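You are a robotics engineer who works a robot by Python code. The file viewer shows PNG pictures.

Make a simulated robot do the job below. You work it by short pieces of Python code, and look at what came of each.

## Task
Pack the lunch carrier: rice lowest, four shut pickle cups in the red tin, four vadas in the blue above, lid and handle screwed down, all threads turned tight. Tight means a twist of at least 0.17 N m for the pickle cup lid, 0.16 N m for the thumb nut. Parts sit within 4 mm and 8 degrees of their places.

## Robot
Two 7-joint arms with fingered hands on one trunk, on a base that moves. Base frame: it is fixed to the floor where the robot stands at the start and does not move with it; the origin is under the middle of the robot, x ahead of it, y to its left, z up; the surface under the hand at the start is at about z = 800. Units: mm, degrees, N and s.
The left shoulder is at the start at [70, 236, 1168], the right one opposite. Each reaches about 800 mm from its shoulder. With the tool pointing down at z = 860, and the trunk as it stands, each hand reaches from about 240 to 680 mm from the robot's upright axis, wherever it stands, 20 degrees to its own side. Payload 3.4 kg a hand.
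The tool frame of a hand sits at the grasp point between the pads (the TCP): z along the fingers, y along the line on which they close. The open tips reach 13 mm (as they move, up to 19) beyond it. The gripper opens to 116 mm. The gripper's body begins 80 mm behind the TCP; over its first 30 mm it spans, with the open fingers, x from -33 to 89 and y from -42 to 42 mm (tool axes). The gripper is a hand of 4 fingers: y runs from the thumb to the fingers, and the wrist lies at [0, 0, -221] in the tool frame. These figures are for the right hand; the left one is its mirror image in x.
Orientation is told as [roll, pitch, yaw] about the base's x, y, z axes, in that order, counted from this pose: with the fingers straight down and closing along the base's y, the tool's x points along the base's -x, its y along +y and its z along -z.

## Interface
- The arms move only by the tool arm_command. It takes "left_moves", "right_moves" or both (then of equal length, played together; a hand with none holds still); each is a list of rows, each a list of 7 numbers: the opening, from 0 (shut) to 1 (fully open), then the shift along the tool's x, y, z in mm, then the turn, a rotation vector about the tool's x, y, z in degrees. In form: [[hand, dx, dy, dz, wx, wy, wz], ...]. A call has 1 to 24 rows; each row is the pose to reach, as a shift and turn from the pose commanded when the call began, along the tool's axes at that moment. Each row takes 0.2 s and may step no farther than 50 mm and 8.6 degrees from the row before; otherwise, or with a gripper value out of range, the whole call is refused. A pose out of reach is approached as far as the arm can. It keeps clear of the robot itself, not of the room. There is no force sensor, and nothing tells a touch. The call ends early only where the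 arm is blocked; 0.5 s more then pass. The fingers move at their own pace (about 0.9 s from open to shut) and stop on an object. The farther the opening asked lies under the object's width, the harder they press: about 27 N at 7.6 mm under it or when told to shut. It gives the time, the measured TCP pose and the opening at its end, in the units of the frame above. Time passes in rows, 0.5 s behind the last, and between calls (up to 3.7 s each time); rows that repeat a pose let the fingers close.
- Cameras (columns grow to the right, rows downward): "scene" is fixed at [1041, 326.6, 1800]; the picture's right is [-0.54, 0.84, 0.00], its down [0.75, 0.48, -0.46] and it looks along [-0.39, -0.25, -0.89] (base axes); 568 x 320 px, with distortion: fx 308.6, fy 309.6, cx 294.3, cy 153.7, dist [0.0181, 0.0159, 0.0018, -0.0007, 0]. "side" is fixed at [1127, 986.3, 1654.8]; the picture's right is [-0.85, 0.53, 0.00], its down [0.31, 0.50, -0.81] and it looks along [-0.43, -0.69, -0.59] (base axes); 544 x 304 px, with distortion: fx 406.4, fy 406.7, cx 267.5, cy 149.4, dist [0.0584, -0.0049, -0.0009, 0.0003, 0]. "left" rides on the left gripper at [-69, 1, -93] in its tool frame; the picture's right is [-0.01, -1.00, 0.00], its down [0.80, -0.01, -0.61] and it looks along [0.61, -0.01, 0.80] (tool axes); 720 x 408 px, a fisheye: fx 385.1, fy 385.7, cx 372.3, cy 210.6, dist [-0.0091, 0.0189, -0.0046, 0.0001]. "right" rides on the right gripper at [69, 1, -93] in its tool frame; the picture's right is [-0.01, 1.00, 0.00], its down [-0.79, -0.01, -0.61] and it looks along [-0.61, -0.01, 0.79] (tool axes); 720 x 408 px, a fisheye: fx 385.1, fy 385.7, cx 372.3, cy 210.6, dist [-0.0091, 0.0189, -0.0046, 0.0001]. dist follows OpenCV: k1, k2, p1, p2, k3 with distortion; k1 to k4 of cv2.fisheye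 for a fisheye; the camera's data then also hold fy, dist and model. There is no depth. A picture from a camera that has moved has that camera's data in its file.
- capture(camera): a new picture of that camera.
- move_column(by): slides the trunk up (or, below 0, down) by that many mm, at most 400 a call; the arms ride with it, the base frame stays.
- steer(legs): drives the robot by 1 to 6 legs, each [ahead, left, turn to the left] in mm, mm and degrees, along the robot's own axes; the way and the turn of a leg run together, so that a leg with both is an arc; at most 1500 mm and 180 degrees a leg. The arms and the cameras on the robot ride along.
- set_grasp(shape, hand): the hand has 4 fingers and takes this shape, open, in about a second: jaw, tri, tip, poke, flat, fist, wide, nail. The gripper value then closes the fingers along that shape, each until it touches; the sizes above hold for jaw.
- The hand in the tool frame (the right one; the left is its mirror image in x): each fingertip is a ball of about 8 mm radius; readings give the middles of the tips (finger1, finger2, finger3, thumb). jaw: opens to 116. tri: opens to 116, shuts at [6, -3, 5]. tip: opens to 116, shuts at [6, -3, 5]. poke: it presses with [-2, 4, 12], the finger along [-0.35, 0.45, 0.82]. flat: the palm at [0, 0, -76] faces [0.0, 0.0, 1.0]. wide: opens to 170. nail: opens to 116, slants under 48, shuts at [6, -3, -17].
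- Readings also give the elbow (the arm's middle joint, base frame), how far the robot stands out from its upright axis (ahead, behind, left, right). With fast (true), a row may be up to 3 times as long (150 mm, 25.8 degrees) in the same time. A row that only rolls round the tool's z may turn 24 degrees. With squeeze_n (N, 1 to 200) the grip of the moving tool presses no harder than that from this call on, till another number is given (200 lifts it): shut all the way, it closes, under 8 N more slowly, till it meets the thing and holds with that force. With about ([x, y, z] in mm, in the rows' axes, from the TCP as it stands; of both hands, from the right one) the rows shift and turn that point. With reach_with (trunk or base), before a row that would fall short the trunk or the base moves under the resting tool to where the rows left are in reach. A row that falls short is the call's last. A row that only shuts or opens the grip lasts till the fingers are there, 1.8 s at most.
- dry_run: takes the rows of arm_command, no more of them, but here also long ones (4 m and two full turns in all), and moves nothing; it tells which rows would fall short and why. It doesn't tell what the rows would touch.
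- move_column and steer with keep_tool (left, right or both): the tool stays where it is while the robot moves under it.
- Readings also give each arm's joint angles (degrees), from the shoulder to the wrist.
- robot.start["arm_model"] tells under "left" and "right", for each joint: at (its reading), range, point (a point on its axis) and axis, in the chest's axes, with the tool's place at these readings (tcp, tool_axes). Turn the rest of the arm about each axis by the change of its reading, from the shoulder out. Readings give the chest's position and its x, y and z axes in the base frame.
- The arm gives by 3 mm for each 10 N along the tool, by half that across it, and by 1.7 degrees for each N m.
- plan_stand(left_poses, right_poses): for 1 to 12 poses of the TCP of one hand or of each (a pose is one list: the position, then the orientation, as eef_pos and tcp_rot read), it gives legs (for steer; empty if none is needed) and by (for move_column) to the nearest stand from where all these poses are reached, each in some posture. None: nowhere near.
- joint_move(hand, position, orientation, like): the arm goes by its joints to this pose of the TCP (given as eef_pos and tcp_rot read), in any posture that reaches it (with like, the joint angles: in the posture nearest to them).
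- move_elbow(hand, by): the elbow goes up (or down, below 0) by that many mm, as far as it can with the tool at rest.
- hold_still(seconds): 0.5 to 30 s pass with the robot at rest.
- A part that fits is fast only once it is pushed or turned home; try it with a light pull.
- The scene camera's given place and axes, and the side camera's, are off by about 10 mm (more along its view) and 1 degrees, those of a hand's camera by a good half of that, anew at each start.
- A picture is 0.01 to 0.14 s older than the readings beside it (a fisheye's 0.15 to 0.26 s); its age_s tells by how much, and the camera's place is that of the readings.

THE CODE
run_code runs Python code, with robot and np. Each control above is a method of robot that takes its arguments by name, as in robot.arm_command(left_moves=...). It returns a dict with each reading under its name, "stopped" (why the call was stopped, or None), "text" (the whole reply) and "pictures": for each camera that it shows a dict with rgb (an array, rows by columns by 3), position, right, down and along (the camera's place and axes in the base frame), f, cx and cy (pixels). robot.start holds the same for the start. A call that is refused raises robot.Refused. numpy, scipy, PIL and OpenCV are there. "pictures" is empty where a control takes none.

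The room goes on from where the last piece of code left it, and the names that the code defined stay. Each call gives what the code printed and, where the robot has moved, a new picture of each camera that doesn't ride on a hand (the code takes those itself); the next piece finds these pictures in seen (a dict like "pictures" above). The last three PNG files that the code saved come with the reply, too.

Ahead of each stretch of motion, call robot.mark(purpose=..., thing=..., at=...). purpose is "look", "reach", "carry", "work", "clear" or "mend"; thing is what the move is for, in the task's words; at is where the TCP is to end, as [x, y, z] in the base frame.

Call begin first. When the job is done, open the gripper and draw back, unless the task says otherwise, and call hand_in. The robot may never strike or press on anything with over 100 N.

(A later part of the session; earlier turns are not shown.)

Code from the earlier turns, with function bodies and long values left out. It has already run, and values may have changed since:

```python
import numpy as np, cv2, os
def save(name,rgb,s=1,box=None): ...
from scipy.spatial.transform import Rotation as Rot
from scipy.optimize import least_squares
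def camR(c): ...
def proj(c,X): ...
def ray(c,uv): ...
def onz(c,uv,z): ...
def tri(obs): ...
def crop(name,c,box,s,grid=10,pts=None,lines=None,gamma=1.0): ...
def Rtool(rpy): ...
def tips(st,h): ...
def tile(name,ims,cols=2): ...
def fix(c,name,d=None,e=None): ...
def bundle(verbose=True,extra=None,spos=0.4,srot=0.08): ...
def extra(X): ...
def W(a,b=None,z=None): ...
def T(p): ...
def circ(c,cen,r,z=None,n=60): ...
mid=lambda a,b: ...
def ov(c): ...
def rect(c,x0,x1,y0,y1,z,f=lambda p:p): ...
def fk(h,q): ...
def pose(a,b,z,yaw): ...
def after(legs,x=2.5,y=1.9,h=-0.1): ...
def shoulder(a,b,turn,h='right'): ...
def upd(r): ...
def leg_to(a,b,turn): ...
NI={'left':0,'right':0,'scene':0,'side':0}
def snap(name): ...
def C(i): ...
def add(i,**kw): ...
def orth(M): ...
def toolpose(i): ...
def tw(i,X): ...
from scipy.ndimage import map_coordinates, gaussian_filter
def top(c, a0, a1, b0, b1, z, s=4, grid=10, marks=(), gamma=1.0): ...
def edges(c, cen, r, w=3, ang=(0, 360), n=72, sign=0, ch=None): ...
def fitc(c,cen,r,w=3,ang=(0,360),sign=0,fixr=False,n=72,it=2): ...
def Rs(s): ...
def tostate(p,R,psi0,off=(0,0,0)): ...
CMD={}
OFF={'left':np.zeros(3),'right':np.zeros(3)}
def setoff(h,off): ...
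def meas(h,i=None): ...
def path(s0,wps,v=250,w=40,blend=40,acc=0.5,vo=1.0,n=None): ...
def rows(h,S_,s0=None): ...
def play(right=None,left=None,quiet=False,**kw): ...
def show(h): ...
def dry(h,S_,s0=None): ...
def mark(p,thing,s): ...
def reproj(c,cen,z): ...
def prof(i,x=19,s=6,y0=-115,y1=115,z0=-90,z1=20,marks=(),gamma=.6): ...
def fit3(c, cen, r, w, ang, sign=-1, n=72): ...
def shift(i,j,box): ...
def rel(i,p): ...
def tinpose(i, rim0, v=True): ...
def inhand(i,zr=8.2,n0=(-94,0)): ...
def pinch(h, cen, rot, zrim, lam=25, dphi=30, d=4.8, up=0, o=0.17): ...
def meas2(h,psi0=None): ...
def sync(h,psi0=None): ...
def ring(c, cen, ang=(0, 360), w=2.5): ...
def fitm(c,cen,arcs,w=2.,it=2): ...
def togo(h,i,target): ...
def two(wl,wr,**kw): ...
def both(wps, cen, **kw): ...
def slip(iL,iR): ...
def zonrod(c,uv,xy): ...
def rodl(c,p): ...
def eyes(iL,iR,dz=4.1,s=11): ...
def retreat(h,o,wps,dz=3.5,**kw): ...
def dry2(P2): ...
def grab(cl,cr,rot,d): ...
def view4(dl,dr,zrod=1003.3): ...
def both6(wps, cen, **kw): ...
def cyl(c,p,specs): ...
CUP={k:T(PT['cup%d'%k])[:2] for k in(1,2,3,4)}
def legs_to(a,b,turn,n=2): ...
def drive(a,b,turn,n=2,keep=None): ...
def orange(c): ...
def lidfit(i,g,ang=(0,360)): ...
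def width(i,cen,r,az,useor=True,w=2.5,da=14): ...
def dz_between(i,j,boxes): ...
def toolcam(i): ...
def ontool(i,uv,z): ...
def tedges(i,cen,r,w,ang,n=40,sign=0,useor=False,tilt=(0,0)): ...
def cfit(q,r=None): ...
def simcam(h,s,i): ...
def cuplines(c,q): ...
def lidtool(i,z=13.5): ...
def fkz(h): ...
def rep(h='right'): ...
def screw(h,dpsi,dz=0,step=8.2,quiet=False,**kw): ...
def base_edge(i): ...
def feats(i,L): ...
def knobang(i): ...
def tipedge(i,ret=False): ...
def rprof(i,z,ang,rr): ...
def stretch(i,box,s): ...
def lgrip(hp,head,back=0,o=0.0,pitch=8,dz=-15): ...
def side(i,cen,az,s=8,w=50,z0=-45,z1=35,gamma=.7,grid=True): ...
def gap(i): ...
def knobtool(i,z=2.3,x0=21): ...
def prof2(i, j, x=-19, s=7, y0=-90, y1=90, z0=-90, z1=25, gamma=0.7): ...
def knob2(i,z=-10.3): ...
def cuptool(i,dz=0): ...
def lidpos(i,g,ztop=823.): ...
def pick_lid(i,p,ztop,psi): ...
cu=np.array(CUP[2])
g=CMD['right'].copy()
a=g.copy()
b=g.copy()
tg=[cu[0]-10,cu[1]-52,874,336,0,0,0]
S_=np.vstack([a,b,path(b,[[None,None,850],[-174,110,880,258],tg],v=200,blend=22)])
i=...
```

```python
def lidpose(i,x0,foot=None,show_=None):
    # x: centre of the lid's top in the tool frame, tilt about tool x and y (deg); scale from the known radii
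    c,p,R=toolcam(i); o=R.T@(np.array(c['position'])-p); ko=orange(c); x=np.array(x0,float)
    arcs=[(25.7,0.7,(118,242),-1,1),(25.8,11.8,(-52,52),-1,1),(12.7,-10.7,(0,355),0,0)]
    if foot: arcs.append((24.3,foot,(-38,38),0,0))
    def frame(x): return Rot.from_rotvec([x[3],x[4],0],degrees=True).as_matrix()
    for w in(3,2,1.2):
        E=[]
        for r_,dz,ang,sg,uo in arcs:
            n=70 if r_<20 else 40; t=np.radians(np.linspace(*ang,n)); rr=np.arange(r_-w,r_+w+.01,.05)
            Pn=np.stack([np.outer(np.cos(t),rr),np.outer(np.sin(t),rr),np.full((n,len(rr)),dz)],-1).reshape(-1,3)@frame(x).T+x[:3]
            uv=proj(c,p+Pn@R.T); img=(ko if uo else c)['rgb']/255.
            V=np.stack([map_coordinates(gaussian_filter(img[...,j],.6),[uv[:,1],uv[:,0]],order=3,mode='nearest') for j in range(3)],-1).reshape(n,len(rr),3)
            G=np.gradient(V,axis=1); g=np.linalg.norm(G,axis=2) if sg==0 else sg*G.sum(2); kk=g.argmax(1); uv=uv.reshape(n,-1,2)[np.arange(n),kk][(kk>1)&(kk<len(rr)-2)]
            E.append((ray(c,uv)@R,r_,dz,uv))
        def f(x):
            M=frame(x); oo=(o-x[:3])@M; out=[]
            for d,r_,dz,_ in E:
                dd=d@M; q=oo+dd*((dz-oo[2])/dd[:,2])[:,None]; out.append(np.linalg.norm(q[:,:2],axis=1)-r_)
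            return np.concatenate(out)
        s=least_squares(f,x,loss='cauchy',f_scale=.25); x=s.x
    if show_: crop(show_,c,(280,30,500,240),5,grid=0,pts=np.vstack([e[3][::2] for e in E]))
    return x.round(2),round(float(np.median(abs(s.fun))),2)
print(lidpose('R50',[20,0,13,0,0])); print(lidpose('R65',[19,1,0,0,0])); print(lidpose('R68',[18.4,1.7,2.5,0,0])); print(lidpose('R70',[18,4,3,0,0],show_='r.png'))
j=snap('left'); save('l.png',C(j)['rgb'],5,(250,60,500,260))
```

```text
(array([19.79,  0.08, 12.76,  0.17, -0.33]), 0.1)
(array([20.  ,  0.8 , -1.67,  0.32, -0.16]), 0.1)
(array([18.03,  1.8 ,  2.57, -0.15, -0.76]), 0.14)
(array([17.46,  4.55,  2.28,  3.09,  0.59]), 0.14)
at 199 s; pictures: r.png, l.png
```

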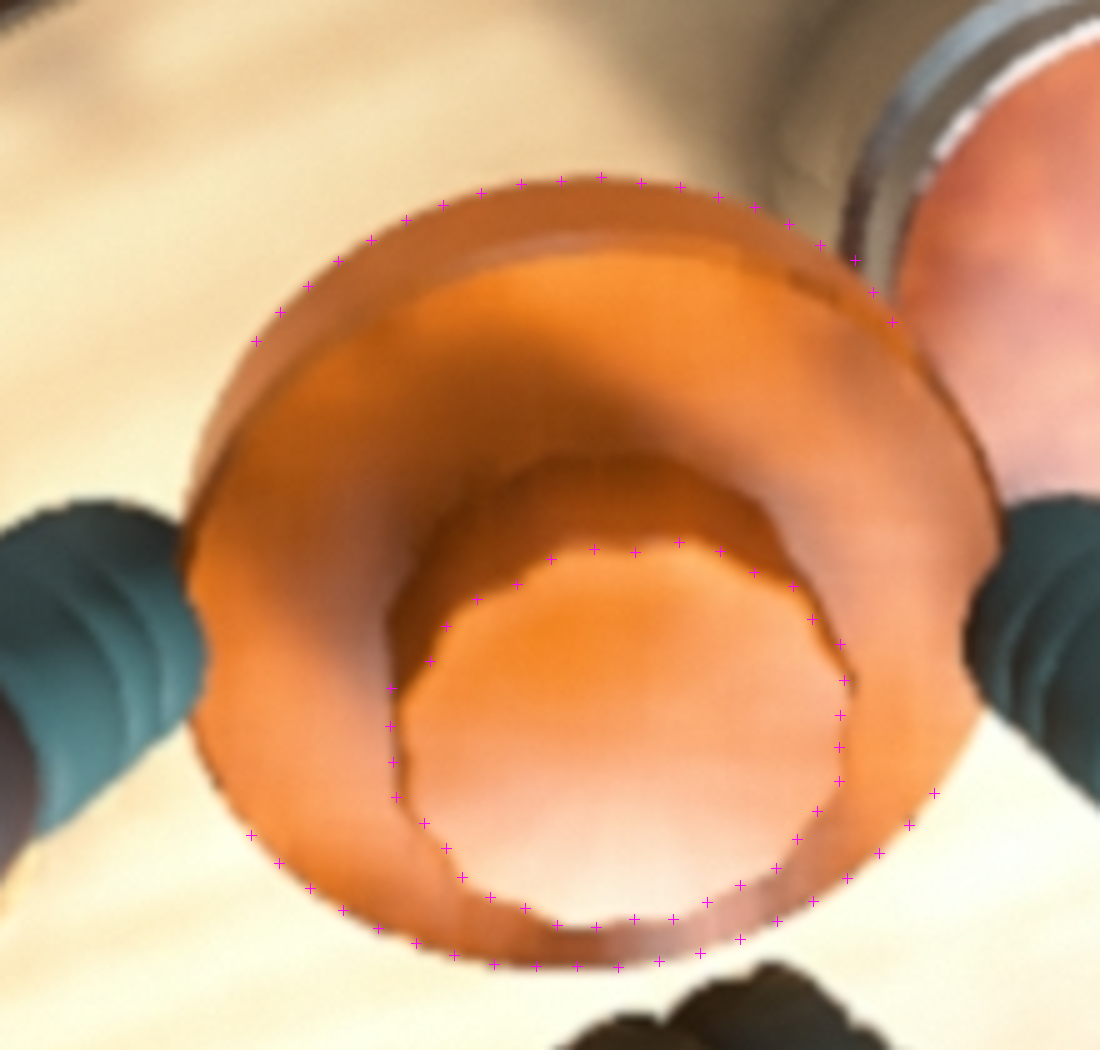

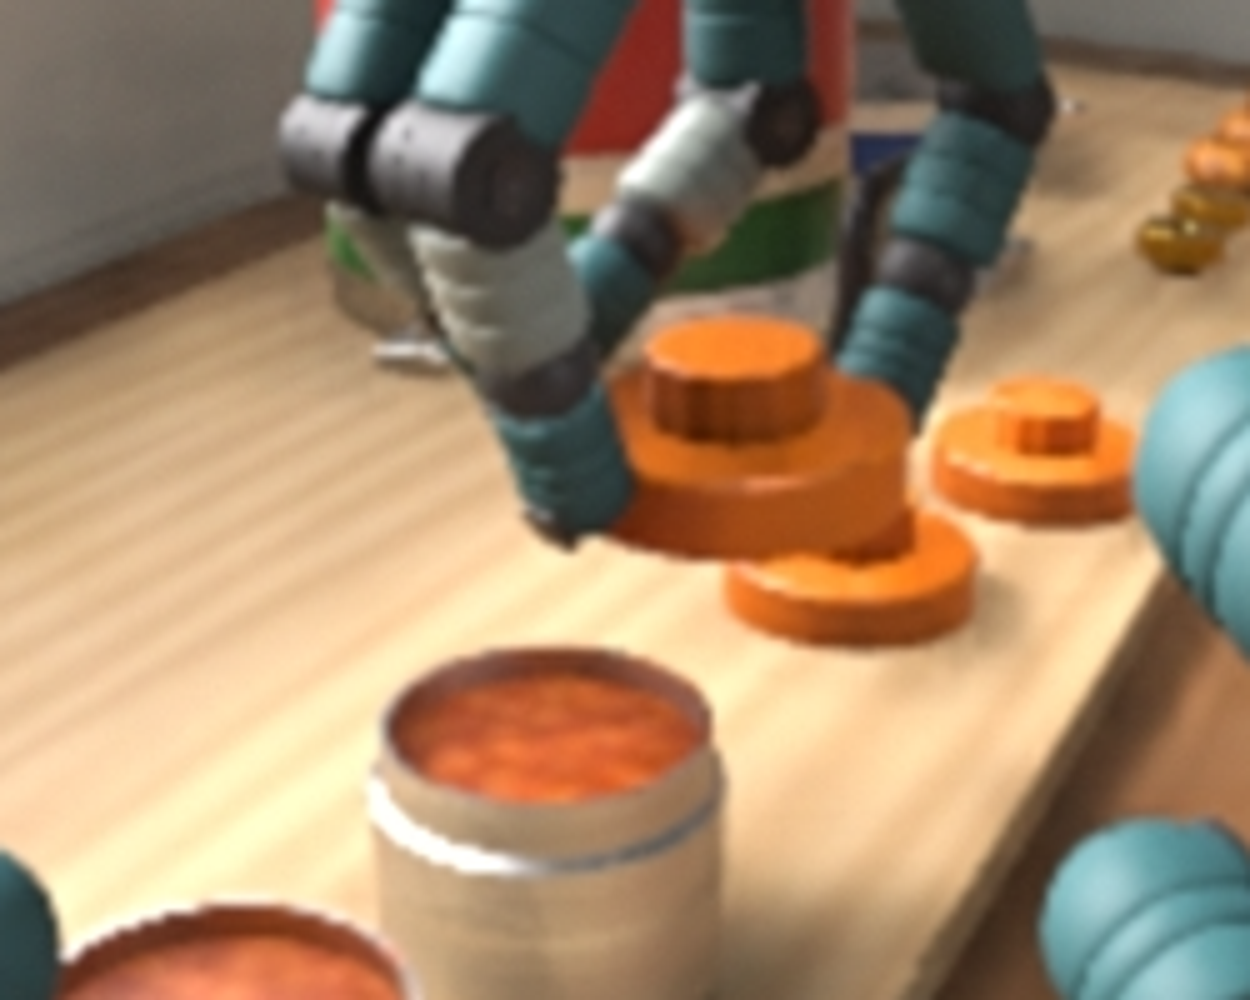

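```python
def set_lid_off(x,bias=(0.1,-0.4)):
    M=Rot.from_rotvec([x[3]-bias[0],x[4]-bias[1],0],degrees=True).as_matrix(); setoff('right',x[:3]+M@[0,0,9.5]); return -(x[3]-bias[0]),-(x[4]-bias[1])
def cupfit(i,cu):
    c=C(i); f=fitc(c,(cu[0],cu[1],851),21.7,2,sign=1,n=120); cz=T(np.array(c['position']))[2]
    z=cz-(cz-851)*21.78/f[1]; z=851+(z-851)*.7; f2=fitc(c,(f[0][0],f[0][1],z),21.78,1.5,sign=1,n=120); print('cup',f,f2); return f2[0]
x,_=lidpose('R70',[17.5,4.5,2.3,3,.6]); x[0]+=.3; tx,ty=set_lid_off(x); print(OFF['right'],tx,ty)
q=cupfit('R70',cu)
tg=togo('right','R70',[q[0],q[1],q[2]-4.8,336,tx,ty,0]); tg[3:6]=[336,tx,ty]; print(tg)
r=play(right=path(CMD['right'],[[tg[0],tg[1],tg[2]+19,336,tx,ty],tg],v=90,blend=7,acc=.4)); rep()
i='R%d'%NI['right']; print(lidpose(i,x,show_='r.png'))
j=snap('left'); save('l.png',C(j)['rgb'],5,(250,100,500,300))
```

```text
[17.92  4.05 11.78] -2.9899999999999998 -0.98
cup (array([-163.54,  319.14,  851.  ]), np.float64(21.91), 0.1, 96) (array([-163.81,  319.02,  851.55]), np.float64(21.82), 0.1, 96)
[-163.33  317.59  845.96  336.     -2.99   -0.98    0.  ]
right R71 t 200.3 meas [-161.44  318.72  849.    335.91   -3.24   -1.04] err [ 1.89  1.13  3.04 -0.09 -0.25 -0.06] w 32.8 
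  q [70.8, 61.3, -86.0, 120.6, -106.9, 81.1, -156.2] elbow [-188.   -1. 1123.] chest z 1170.6 
  tips [[18.5, 34.5, 4.4], [-19.2, 16.6, 2.2], [-19.3, 9.6, -3.9], [18.8, -25.9, 3.0]]
  cmd [-163.33  317.59  845.96  336.     -2.99   -0.98    0.  ] read [-162.71  318.53  848.67  335.93   -3.3    -1.  ] fk [-165.7  318.   848. ] [330.0, -10.0]
(array([17.43,  4.44,  1.96,  3.08,  1.8 ]), 0.15)
at 200 s; pictures: scene, side, r.png, l.png
```

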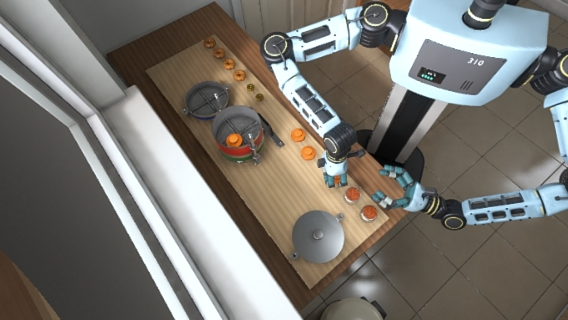

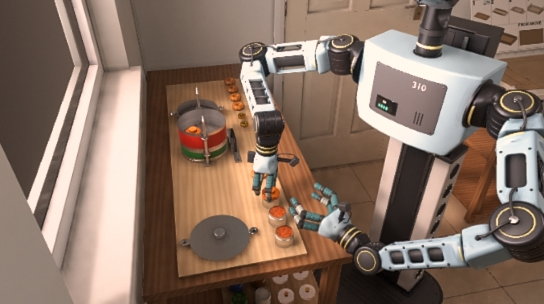

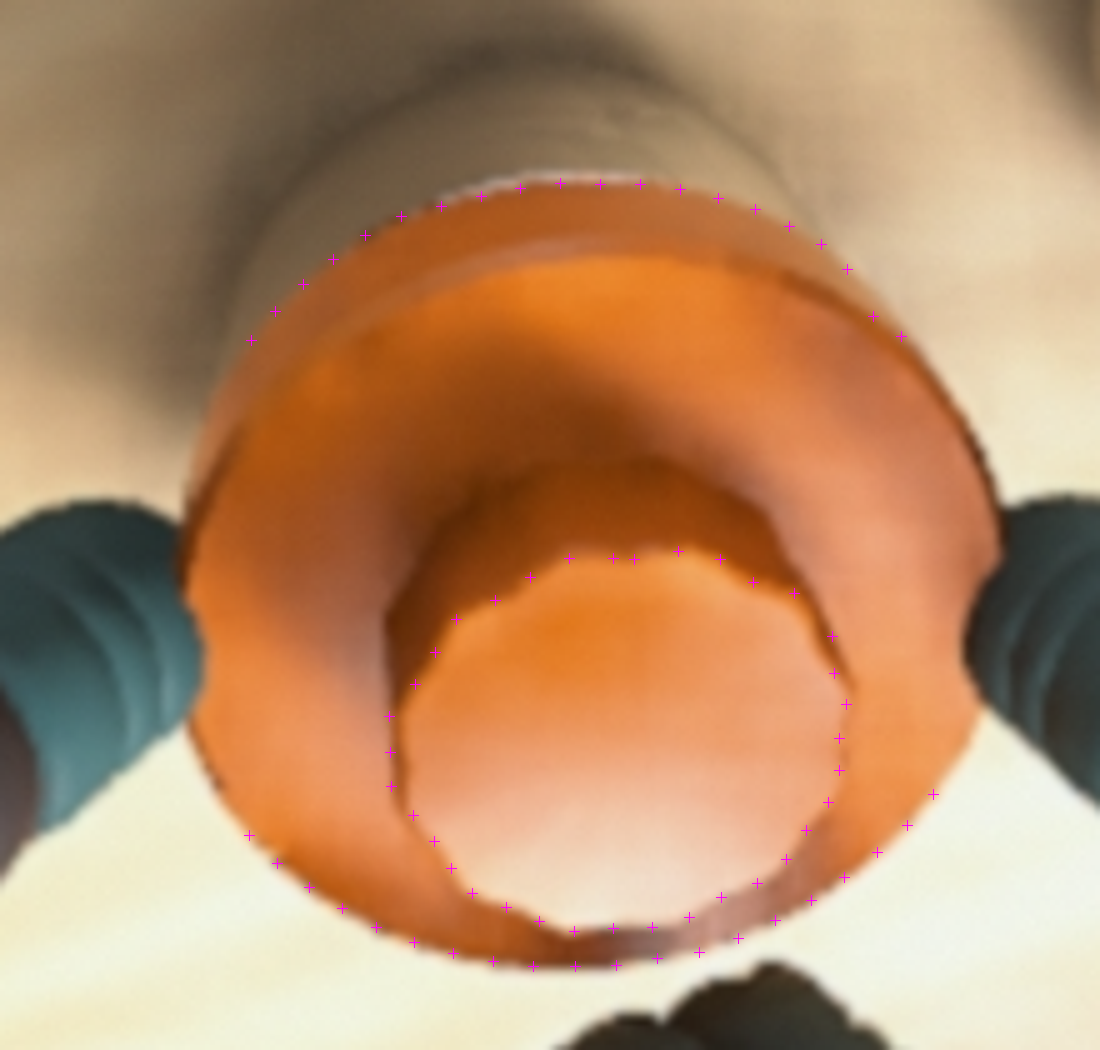

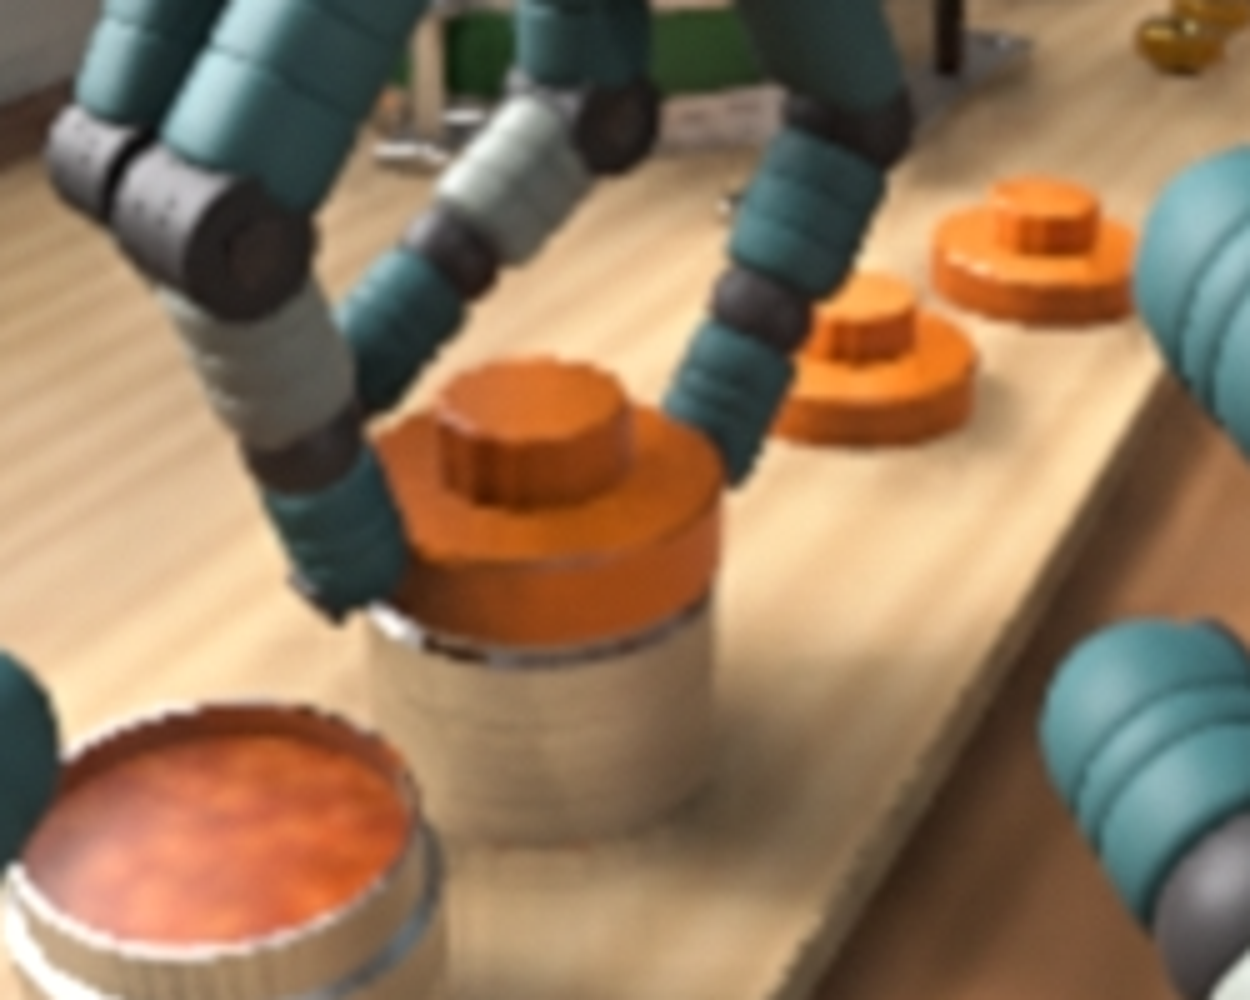

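```python
def stroke(dpsi,dz,w=65,acc=.5):
    g=CMD['right'].copy(); g[3]-=dpsi; g[2]+=dz; S_=path(CMD['right'],[g],w=w,acc=acc)
    if dry2(dict(right=S_)): r=play(right=S_,fast=w>41); rep(); return 'R%d'%NI['right']
mark('work','pickle cup lid',CMD['right'])
i=stroke(315,-2.0,w=68)
print(lidpose(i,x,show_='r.png'))
j=snap('left'); save('l.png',C(j)['rgb'],5,(250,100,500,300))
```

```text
dry every row is in reach
right R72 t 206.6 meas [-164.55  318.69  844.64   21.15   -3.05   -0.79] err [-1.22  1.1   0.68  0.15 -0.06  0.19] w 32.8 
  q [50.0, 55.1, -62.0, 116.2, -111.6, 90.6, 153.3] elbow [-201.   11. 1070.] chest z 1172.6 
  tips [[18.5, 34.5, 4.4], [-19.2, 16.6, 2.2], [-19.3, 9.6, -3.9], [18.8, -25.9, 3.0]]
  cmd [-163.33  317.59  843.96   21.     -2.99   -0.98    0.  ] read [-164.58  318.97  845.01   21.12   -3.1    -0.8 ] fk [-166.4  319.1  846.3] [20.0, -330.0]
(array([17.71,  4.52,  1.38,  2.95,  1.61]), 0.1)
at 207 s; pictures: scene, side, r.png, l.png
```

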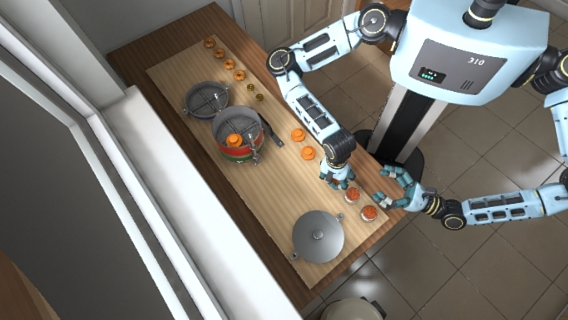

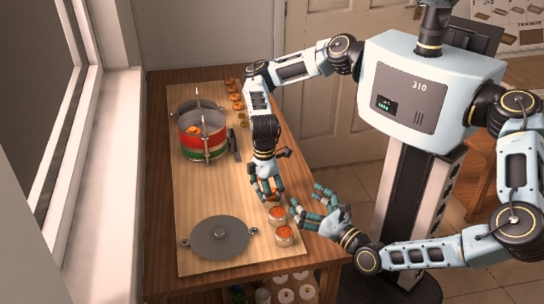

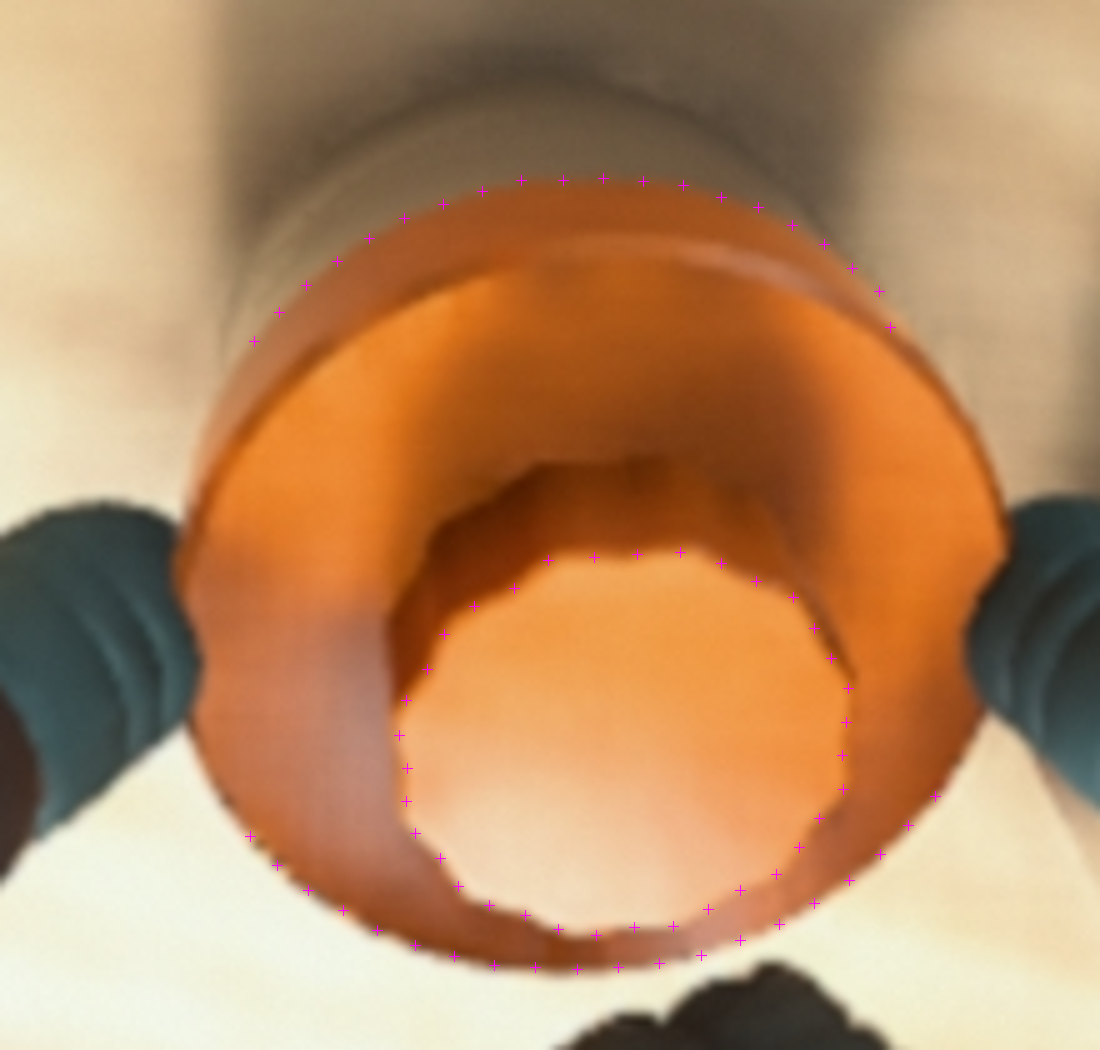

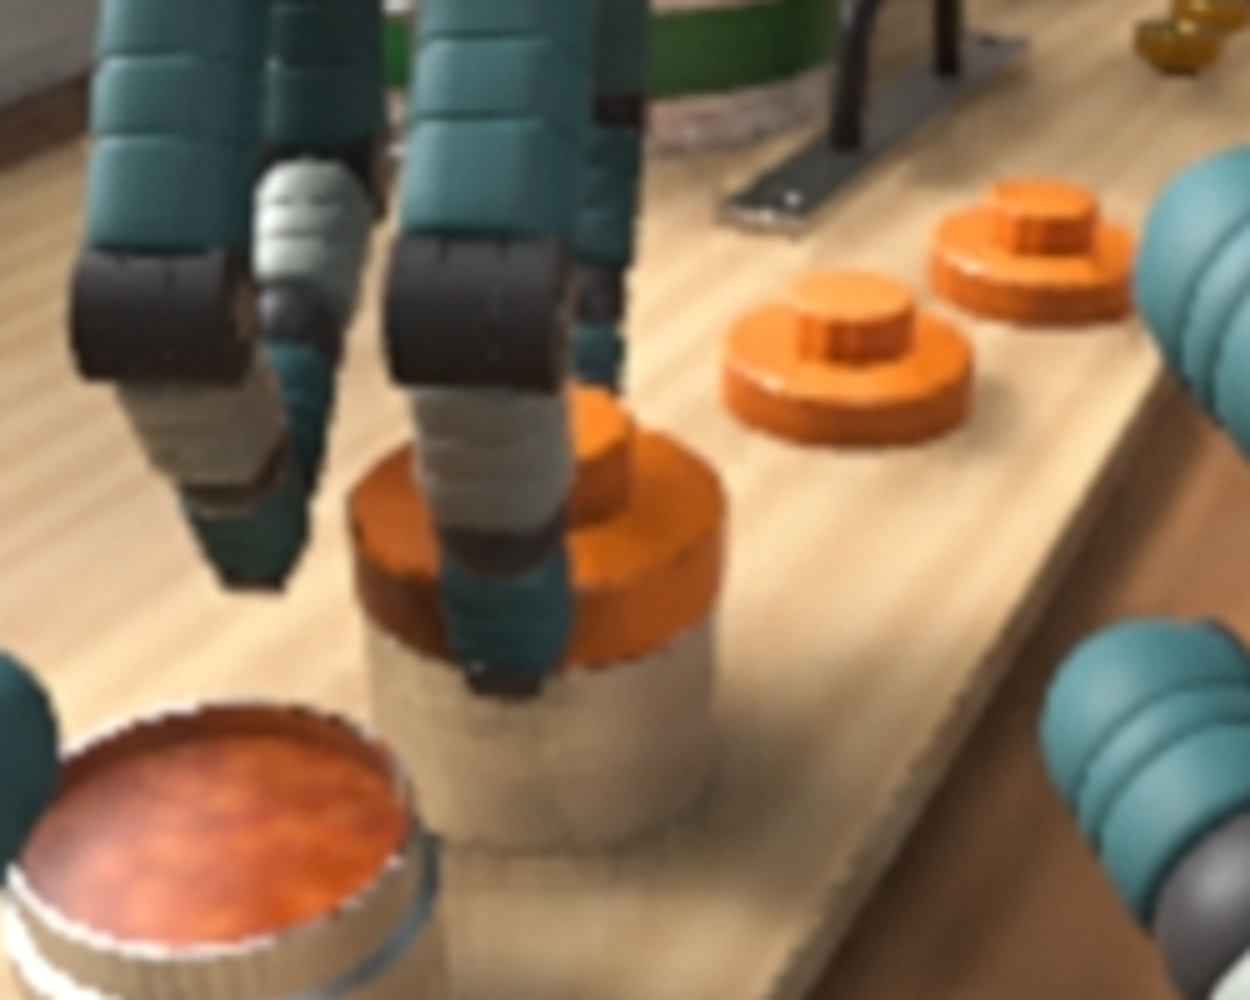

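```python
def handover(hp,psi,head,off=(2.1,-1.0),w=60):
    Sr=path(CMD['right'],[[None,None,CMD['right'][2]+25,CMD['right'][3]+.15*(psi-CMD['right'][3])],[*hp,psi]],v=130,w=w,blend=12)
    tl=lgrip(np.array(hp)+[off[0],off[1],0],head,0,.55,dz=-17.2); Sl=path(CMD['left'],[tl],v=130,acc=.5)
    k=max(0,int(np.argmax(Sr[:,2]>hp[2]-35))-1); e=tl.copy(); e[6]=0
    Sl=np.vstack([[CMD['left']]*k,Sl,e,e,e,e]); print(len(Sr),k,len(Sl))
    mark('carry','pickle cup, to the left hand to tighten its lid',hp)
    if dry2(dict(left=Sl,right=Sr)):
        r=play(left=Sl,right=Sr,fast=w>41); rep(); return 'R%d'%NI['right'],'L%d'%NI['left']
i,j=handover([-168,319,975],122,-62)
print(lidpose(i,x),gap(j)); save('l.png',C(j)['rgb'],2); save('r.png',C(i)['rgb'],2)
```

```text
11 6 18
dry every row is in reach
right R73 t 211.6 meas [-167.23  319.86  973.62  121.92   -2.76   -1.25] err [ 0.77  0.86 -1.38 -0.08  0.23 -0.27] w 32.7 
  q [75.1, 51.0, -67.0, 118.3, -90.0, 104.5, 63.4] elbow [-169.   40. 1135.] chest z 1172.5 
  tips [[19.8, 33.8, 3.6], [-19.2, 16.6, 2.2], [-19.3, 9.6, -3.9], [18.8, -25.9, 3.0]]
left L35 t 211.6 meas [-164.95  320.4   957.47  -61.97    0.    -97.85] err [ 0.95  2.4  -0.33  0.03  0.    0.15] w 34.2 
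  q [63.7, 15.8, -106.0, 82.1, -142.2, -36.3, -64.7] elbow [-482.  688. 1046.] chest z 1172.5 
  tips [[-18.7, 31.2, 5.2], [18.9, 11.5, 5.4], [18.3, -8.3, 5.3], [-18.4, -34.1, 5.1]]
  cmd [-168.    319.    975.    122.     -2.99   -0.98    0.  ] read [-167.92  320.75  973.23  121.93   -2.8    -1.3 ] fk [-171.6  320.1  974.2] [110.0, -230.0]
(array([17.89,  4.06,  1.4 ,  3.83,  0.14]), 0.13) (np.float64(134.54), np.float64(129.99), np.float64(134.76), np.float64(249.18))
at 212 s; pictures: scene, side, l.png, r.png
```

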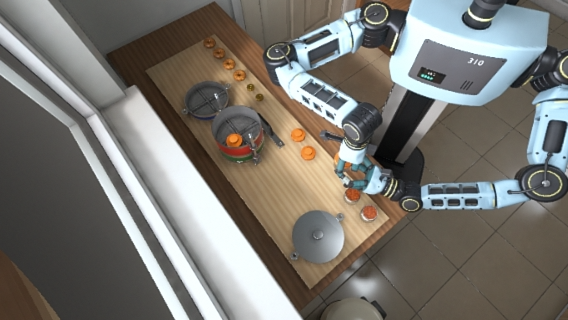

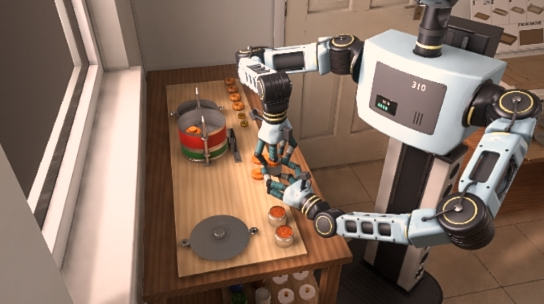

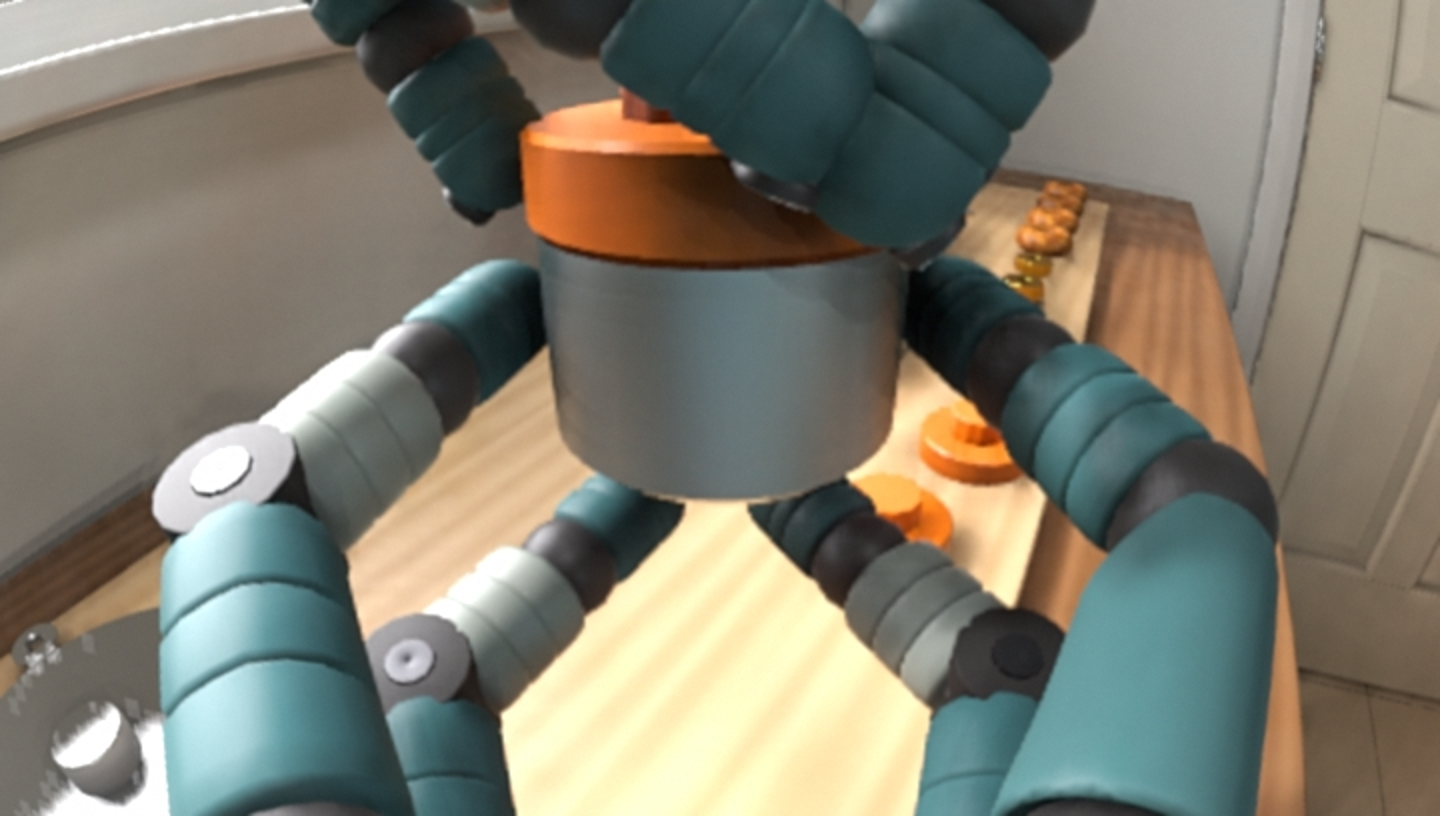

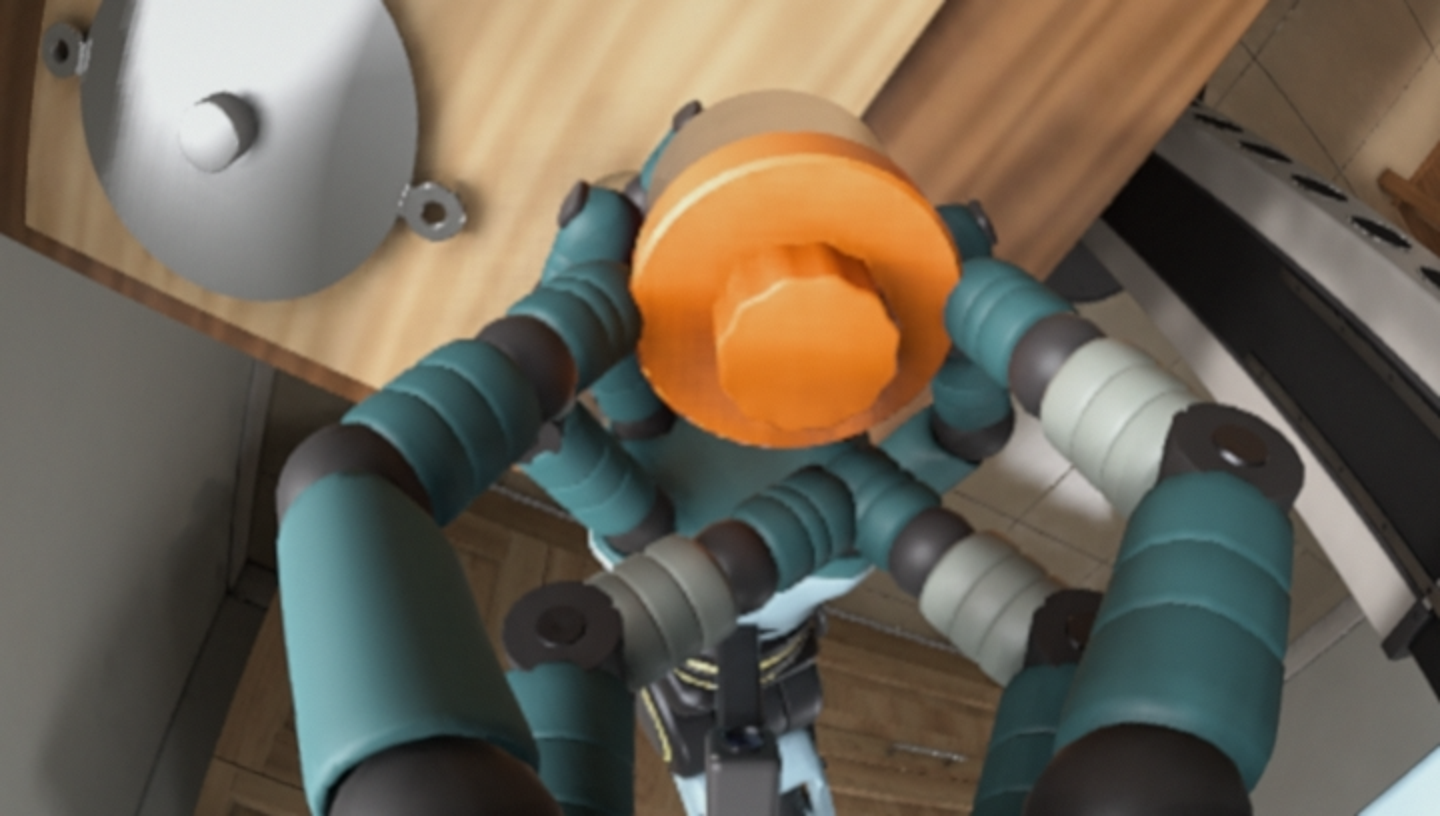

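```python
def knobA(i,x):
    M=Rot.from_rotvec([x[3],x[4],0],degrees=True).as_matrix(); cen=x[:3]+M@[0,0,-10.7]; z=cen[2]; cen=cen[:2]
    for w in(2,1.3):
        uv=tedges(i,(*cen,z),12.7,w,(0,359),240); q=ontool(i,uv,z)[:,:2]; f=cfit(q); cen=f[0][:2]
    d=q-cen; r_=np.linalg.norm(d,axis=1)-f[0][2]; a=np.arctan2(d[:,1],d[:,0]); ok=abs(r_)<.8; zz=(r_*np.exp(12j*a))[ok].mean()
    return round(np.degrees(np.angle(zz))/12,1),round(abs(zz),3)
def twist(dpsi,dz,wait=0):
    g=CMD['right'].copy(); e=g.copy(); e[3]-=dpsi; e[2]+=dz; S_=np.vstack([[g]*wait+list(path(g,[e],w=40,acc=.3))])
    mark('work','pickle cup lid',e); r=play(right=S_); rep(); show('left'); i='R%d'%NI['right']; j='L%d'%NI['left']
    return i,j
x=lidpose('R73',x)[0]; print(knobA('R73',x))
i,j=twist(52,-1,1); x=lidpose(i,x)[0]; print(x,knobA(i,x),gap(j)); save('l.png',C(j)['rgb'],2); save('r.png',C(i)['rgb'],2)
```

```text
(np.float64(11.3), np.float64(0.13))
right R74 t 214.3 meas [-165.61  319.43  973.93   70.27   -2.94   -1.24] err [ 2.39  0.43 -0.07  0.27  0.05 -0.26] w 32.7 
  q [73.8, 53.4, -65.4, 117.5, -91.0, 102.4, 111.5] elbow [-173.   32. 1135.] chest z 1172.5 
  tips [[19.8, 33.8, 3.6], [-19.2, 16.6, 2.2], [-19.3, 9.6, -3.9], [17.9, -26.2, 4.0]]
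  cmd [-168.    319.    974.     70.     -2.99   -0.98    0.  ] read [-167.91  318.92  973.08   70.33   -3.     -1.2 ] fk [-171.5  319.5  974. ] [60.0, -280.0]
left L36 t 214.3 meas [-165.67  319.36  956.56  -62.38    0.04  -97.73] err [ 0.23  1.36 -1.24 -0.38  0.04  0.27] w 28.8 
  q [64.0, 15.6, -106.4, 81.8, -142.4, -36.7, -64.1] elbow [-478.  688. 1045.] chest z 1172.5 
  tips [[-18.3, 28.9, 4.1], [19.1, 6.2, 3.6], [19.4, -3.8, 3.9], [-18.9, -30.1, 2.7]]
[17.13  3.7   2.43  0.16 -0.6 ] (np.float64(9.7), np.float64(0.141)) (np.float64(131.28), np.float64(128.63), np.float64(132.24), np.float64(250.55))
at 214 s; pictures: scene, side, l.png, r.png
```

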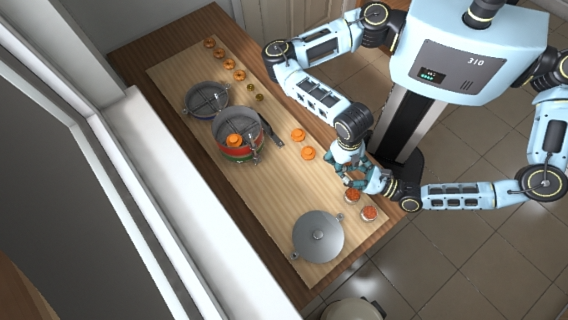

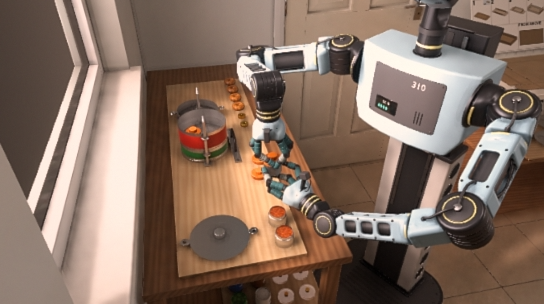

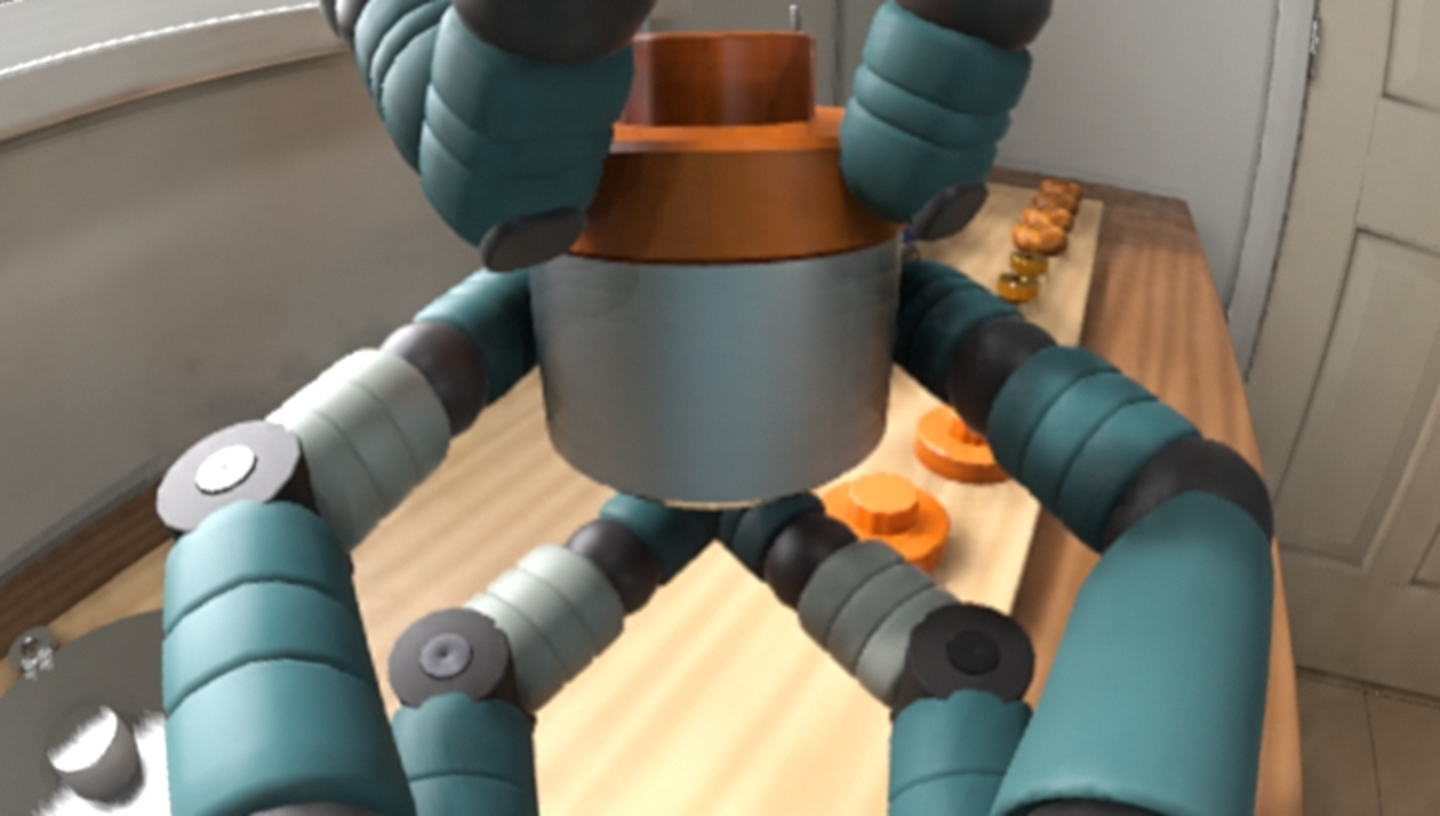

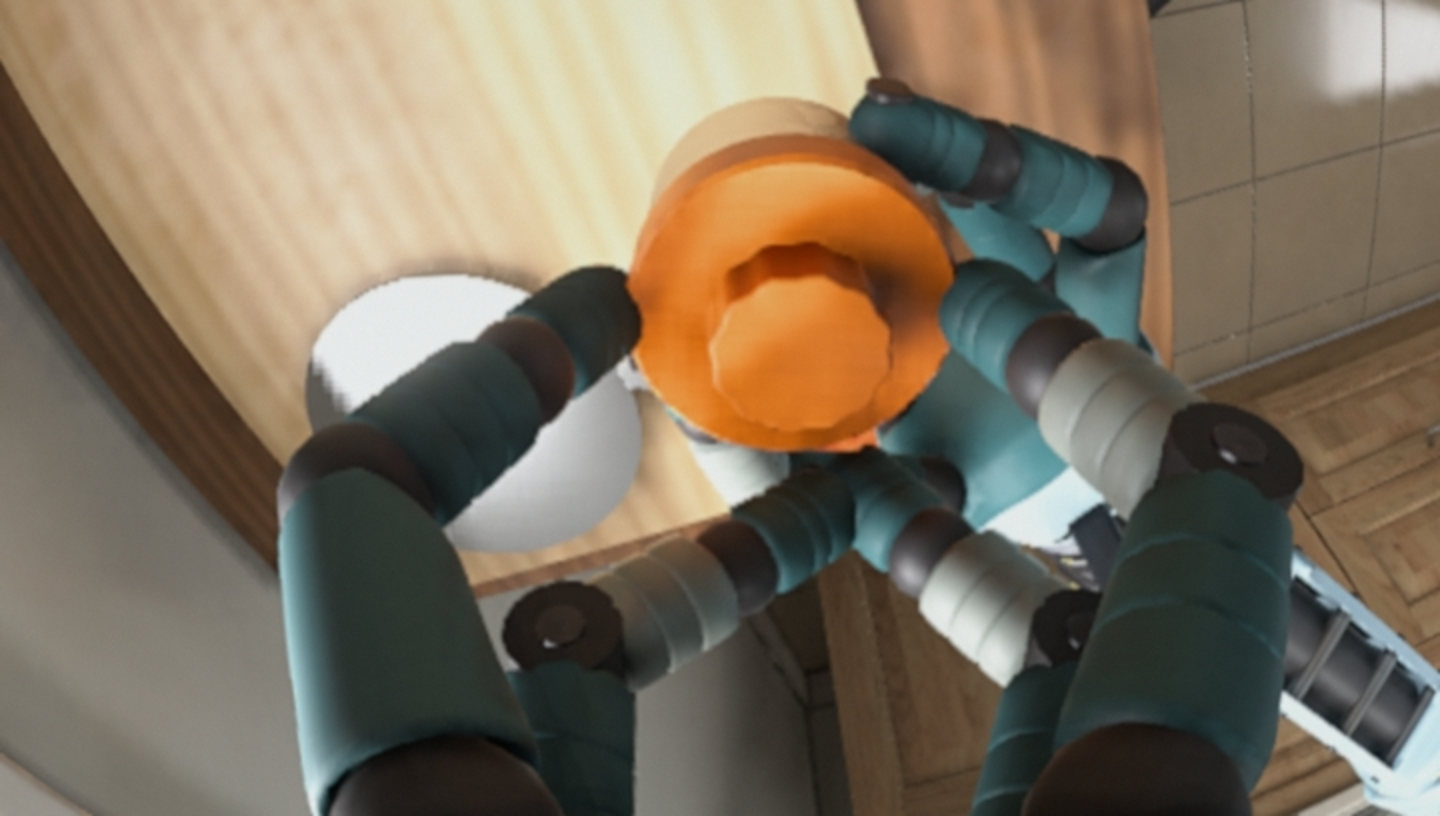

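```python
x=np.array([17.6,4.2,1.5,3.2,.8]); print(lidpose('R74',x,foot=42.5),lidpose('R73',x,foot=42.5))
i,j=twist(18,-1); x=lidpose(i,x,foot=42.5,show_='t.png')[0]; print(x,knobA(i,x),gap(j)); save('l.png',C(j)['rgb'],2); save('r.png',C(i)['rgb'],2)
```

```text
(array([17.1 ,  3.64,  2.49,  1.17, -0.09]), 0.15) (array([18.07,  4.03,  0.92,  3.4 ,  1.09]), 0.17)
right R75 t 215.7 meas [-167.16  320.71  971.82   52.55   -3.06   -0.98] err [ 0.84  1.71 -1.18  0.55 -0.07 -0.  ] w 32.7 
  q [73.2, 54.6, -64.8, 118.0, -91.7, 101.7, 128.4] elbow [-179.   25. 1130.] chest z 1172.5 
  tips [[19.8, 33.8, 3.6], [-19.2, 16.6, 2.2], [-19.3, 9.6, -3.9], [17.3, -26.8, 4.4]]
  cmd [-168.    319.    973.     52.     -2.99   -0.98    0.  ] read [-167.69  320.99  971.49   52.53   -3.2    -0.9 ] fk [-170.9  320.2  973.5] [40.0, -300.0]
left L37 t 215.7 meas [-167.13  320.5   954.97  -62.75    0.15  -97.79] err [-1.23  2.5  -2.83 -0.75  0.15  0.21] w 28.5 
  q [64.3, 15.4, -106.8, 81.4, -142.6, -37.3, -63.5] elbow [-477.  687. 1048.] chest z 1172.5 
  tips [[-18.7, 30.1, 5.3], [19.1, 6.2, 3.6], [19.4, -3.8, 3.9], [-18.2, -27.4, 2.7]]
[15.92  3.69  2.71  0.66  0.25] (np.float64(4.8), np.float64(0.138)) (np.float64(131.31), np.float64(129.63), np.float64(132.61), np.float64(250.79))
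at 216 s; pictures: scene, side, t.png, l.png, r.png
```

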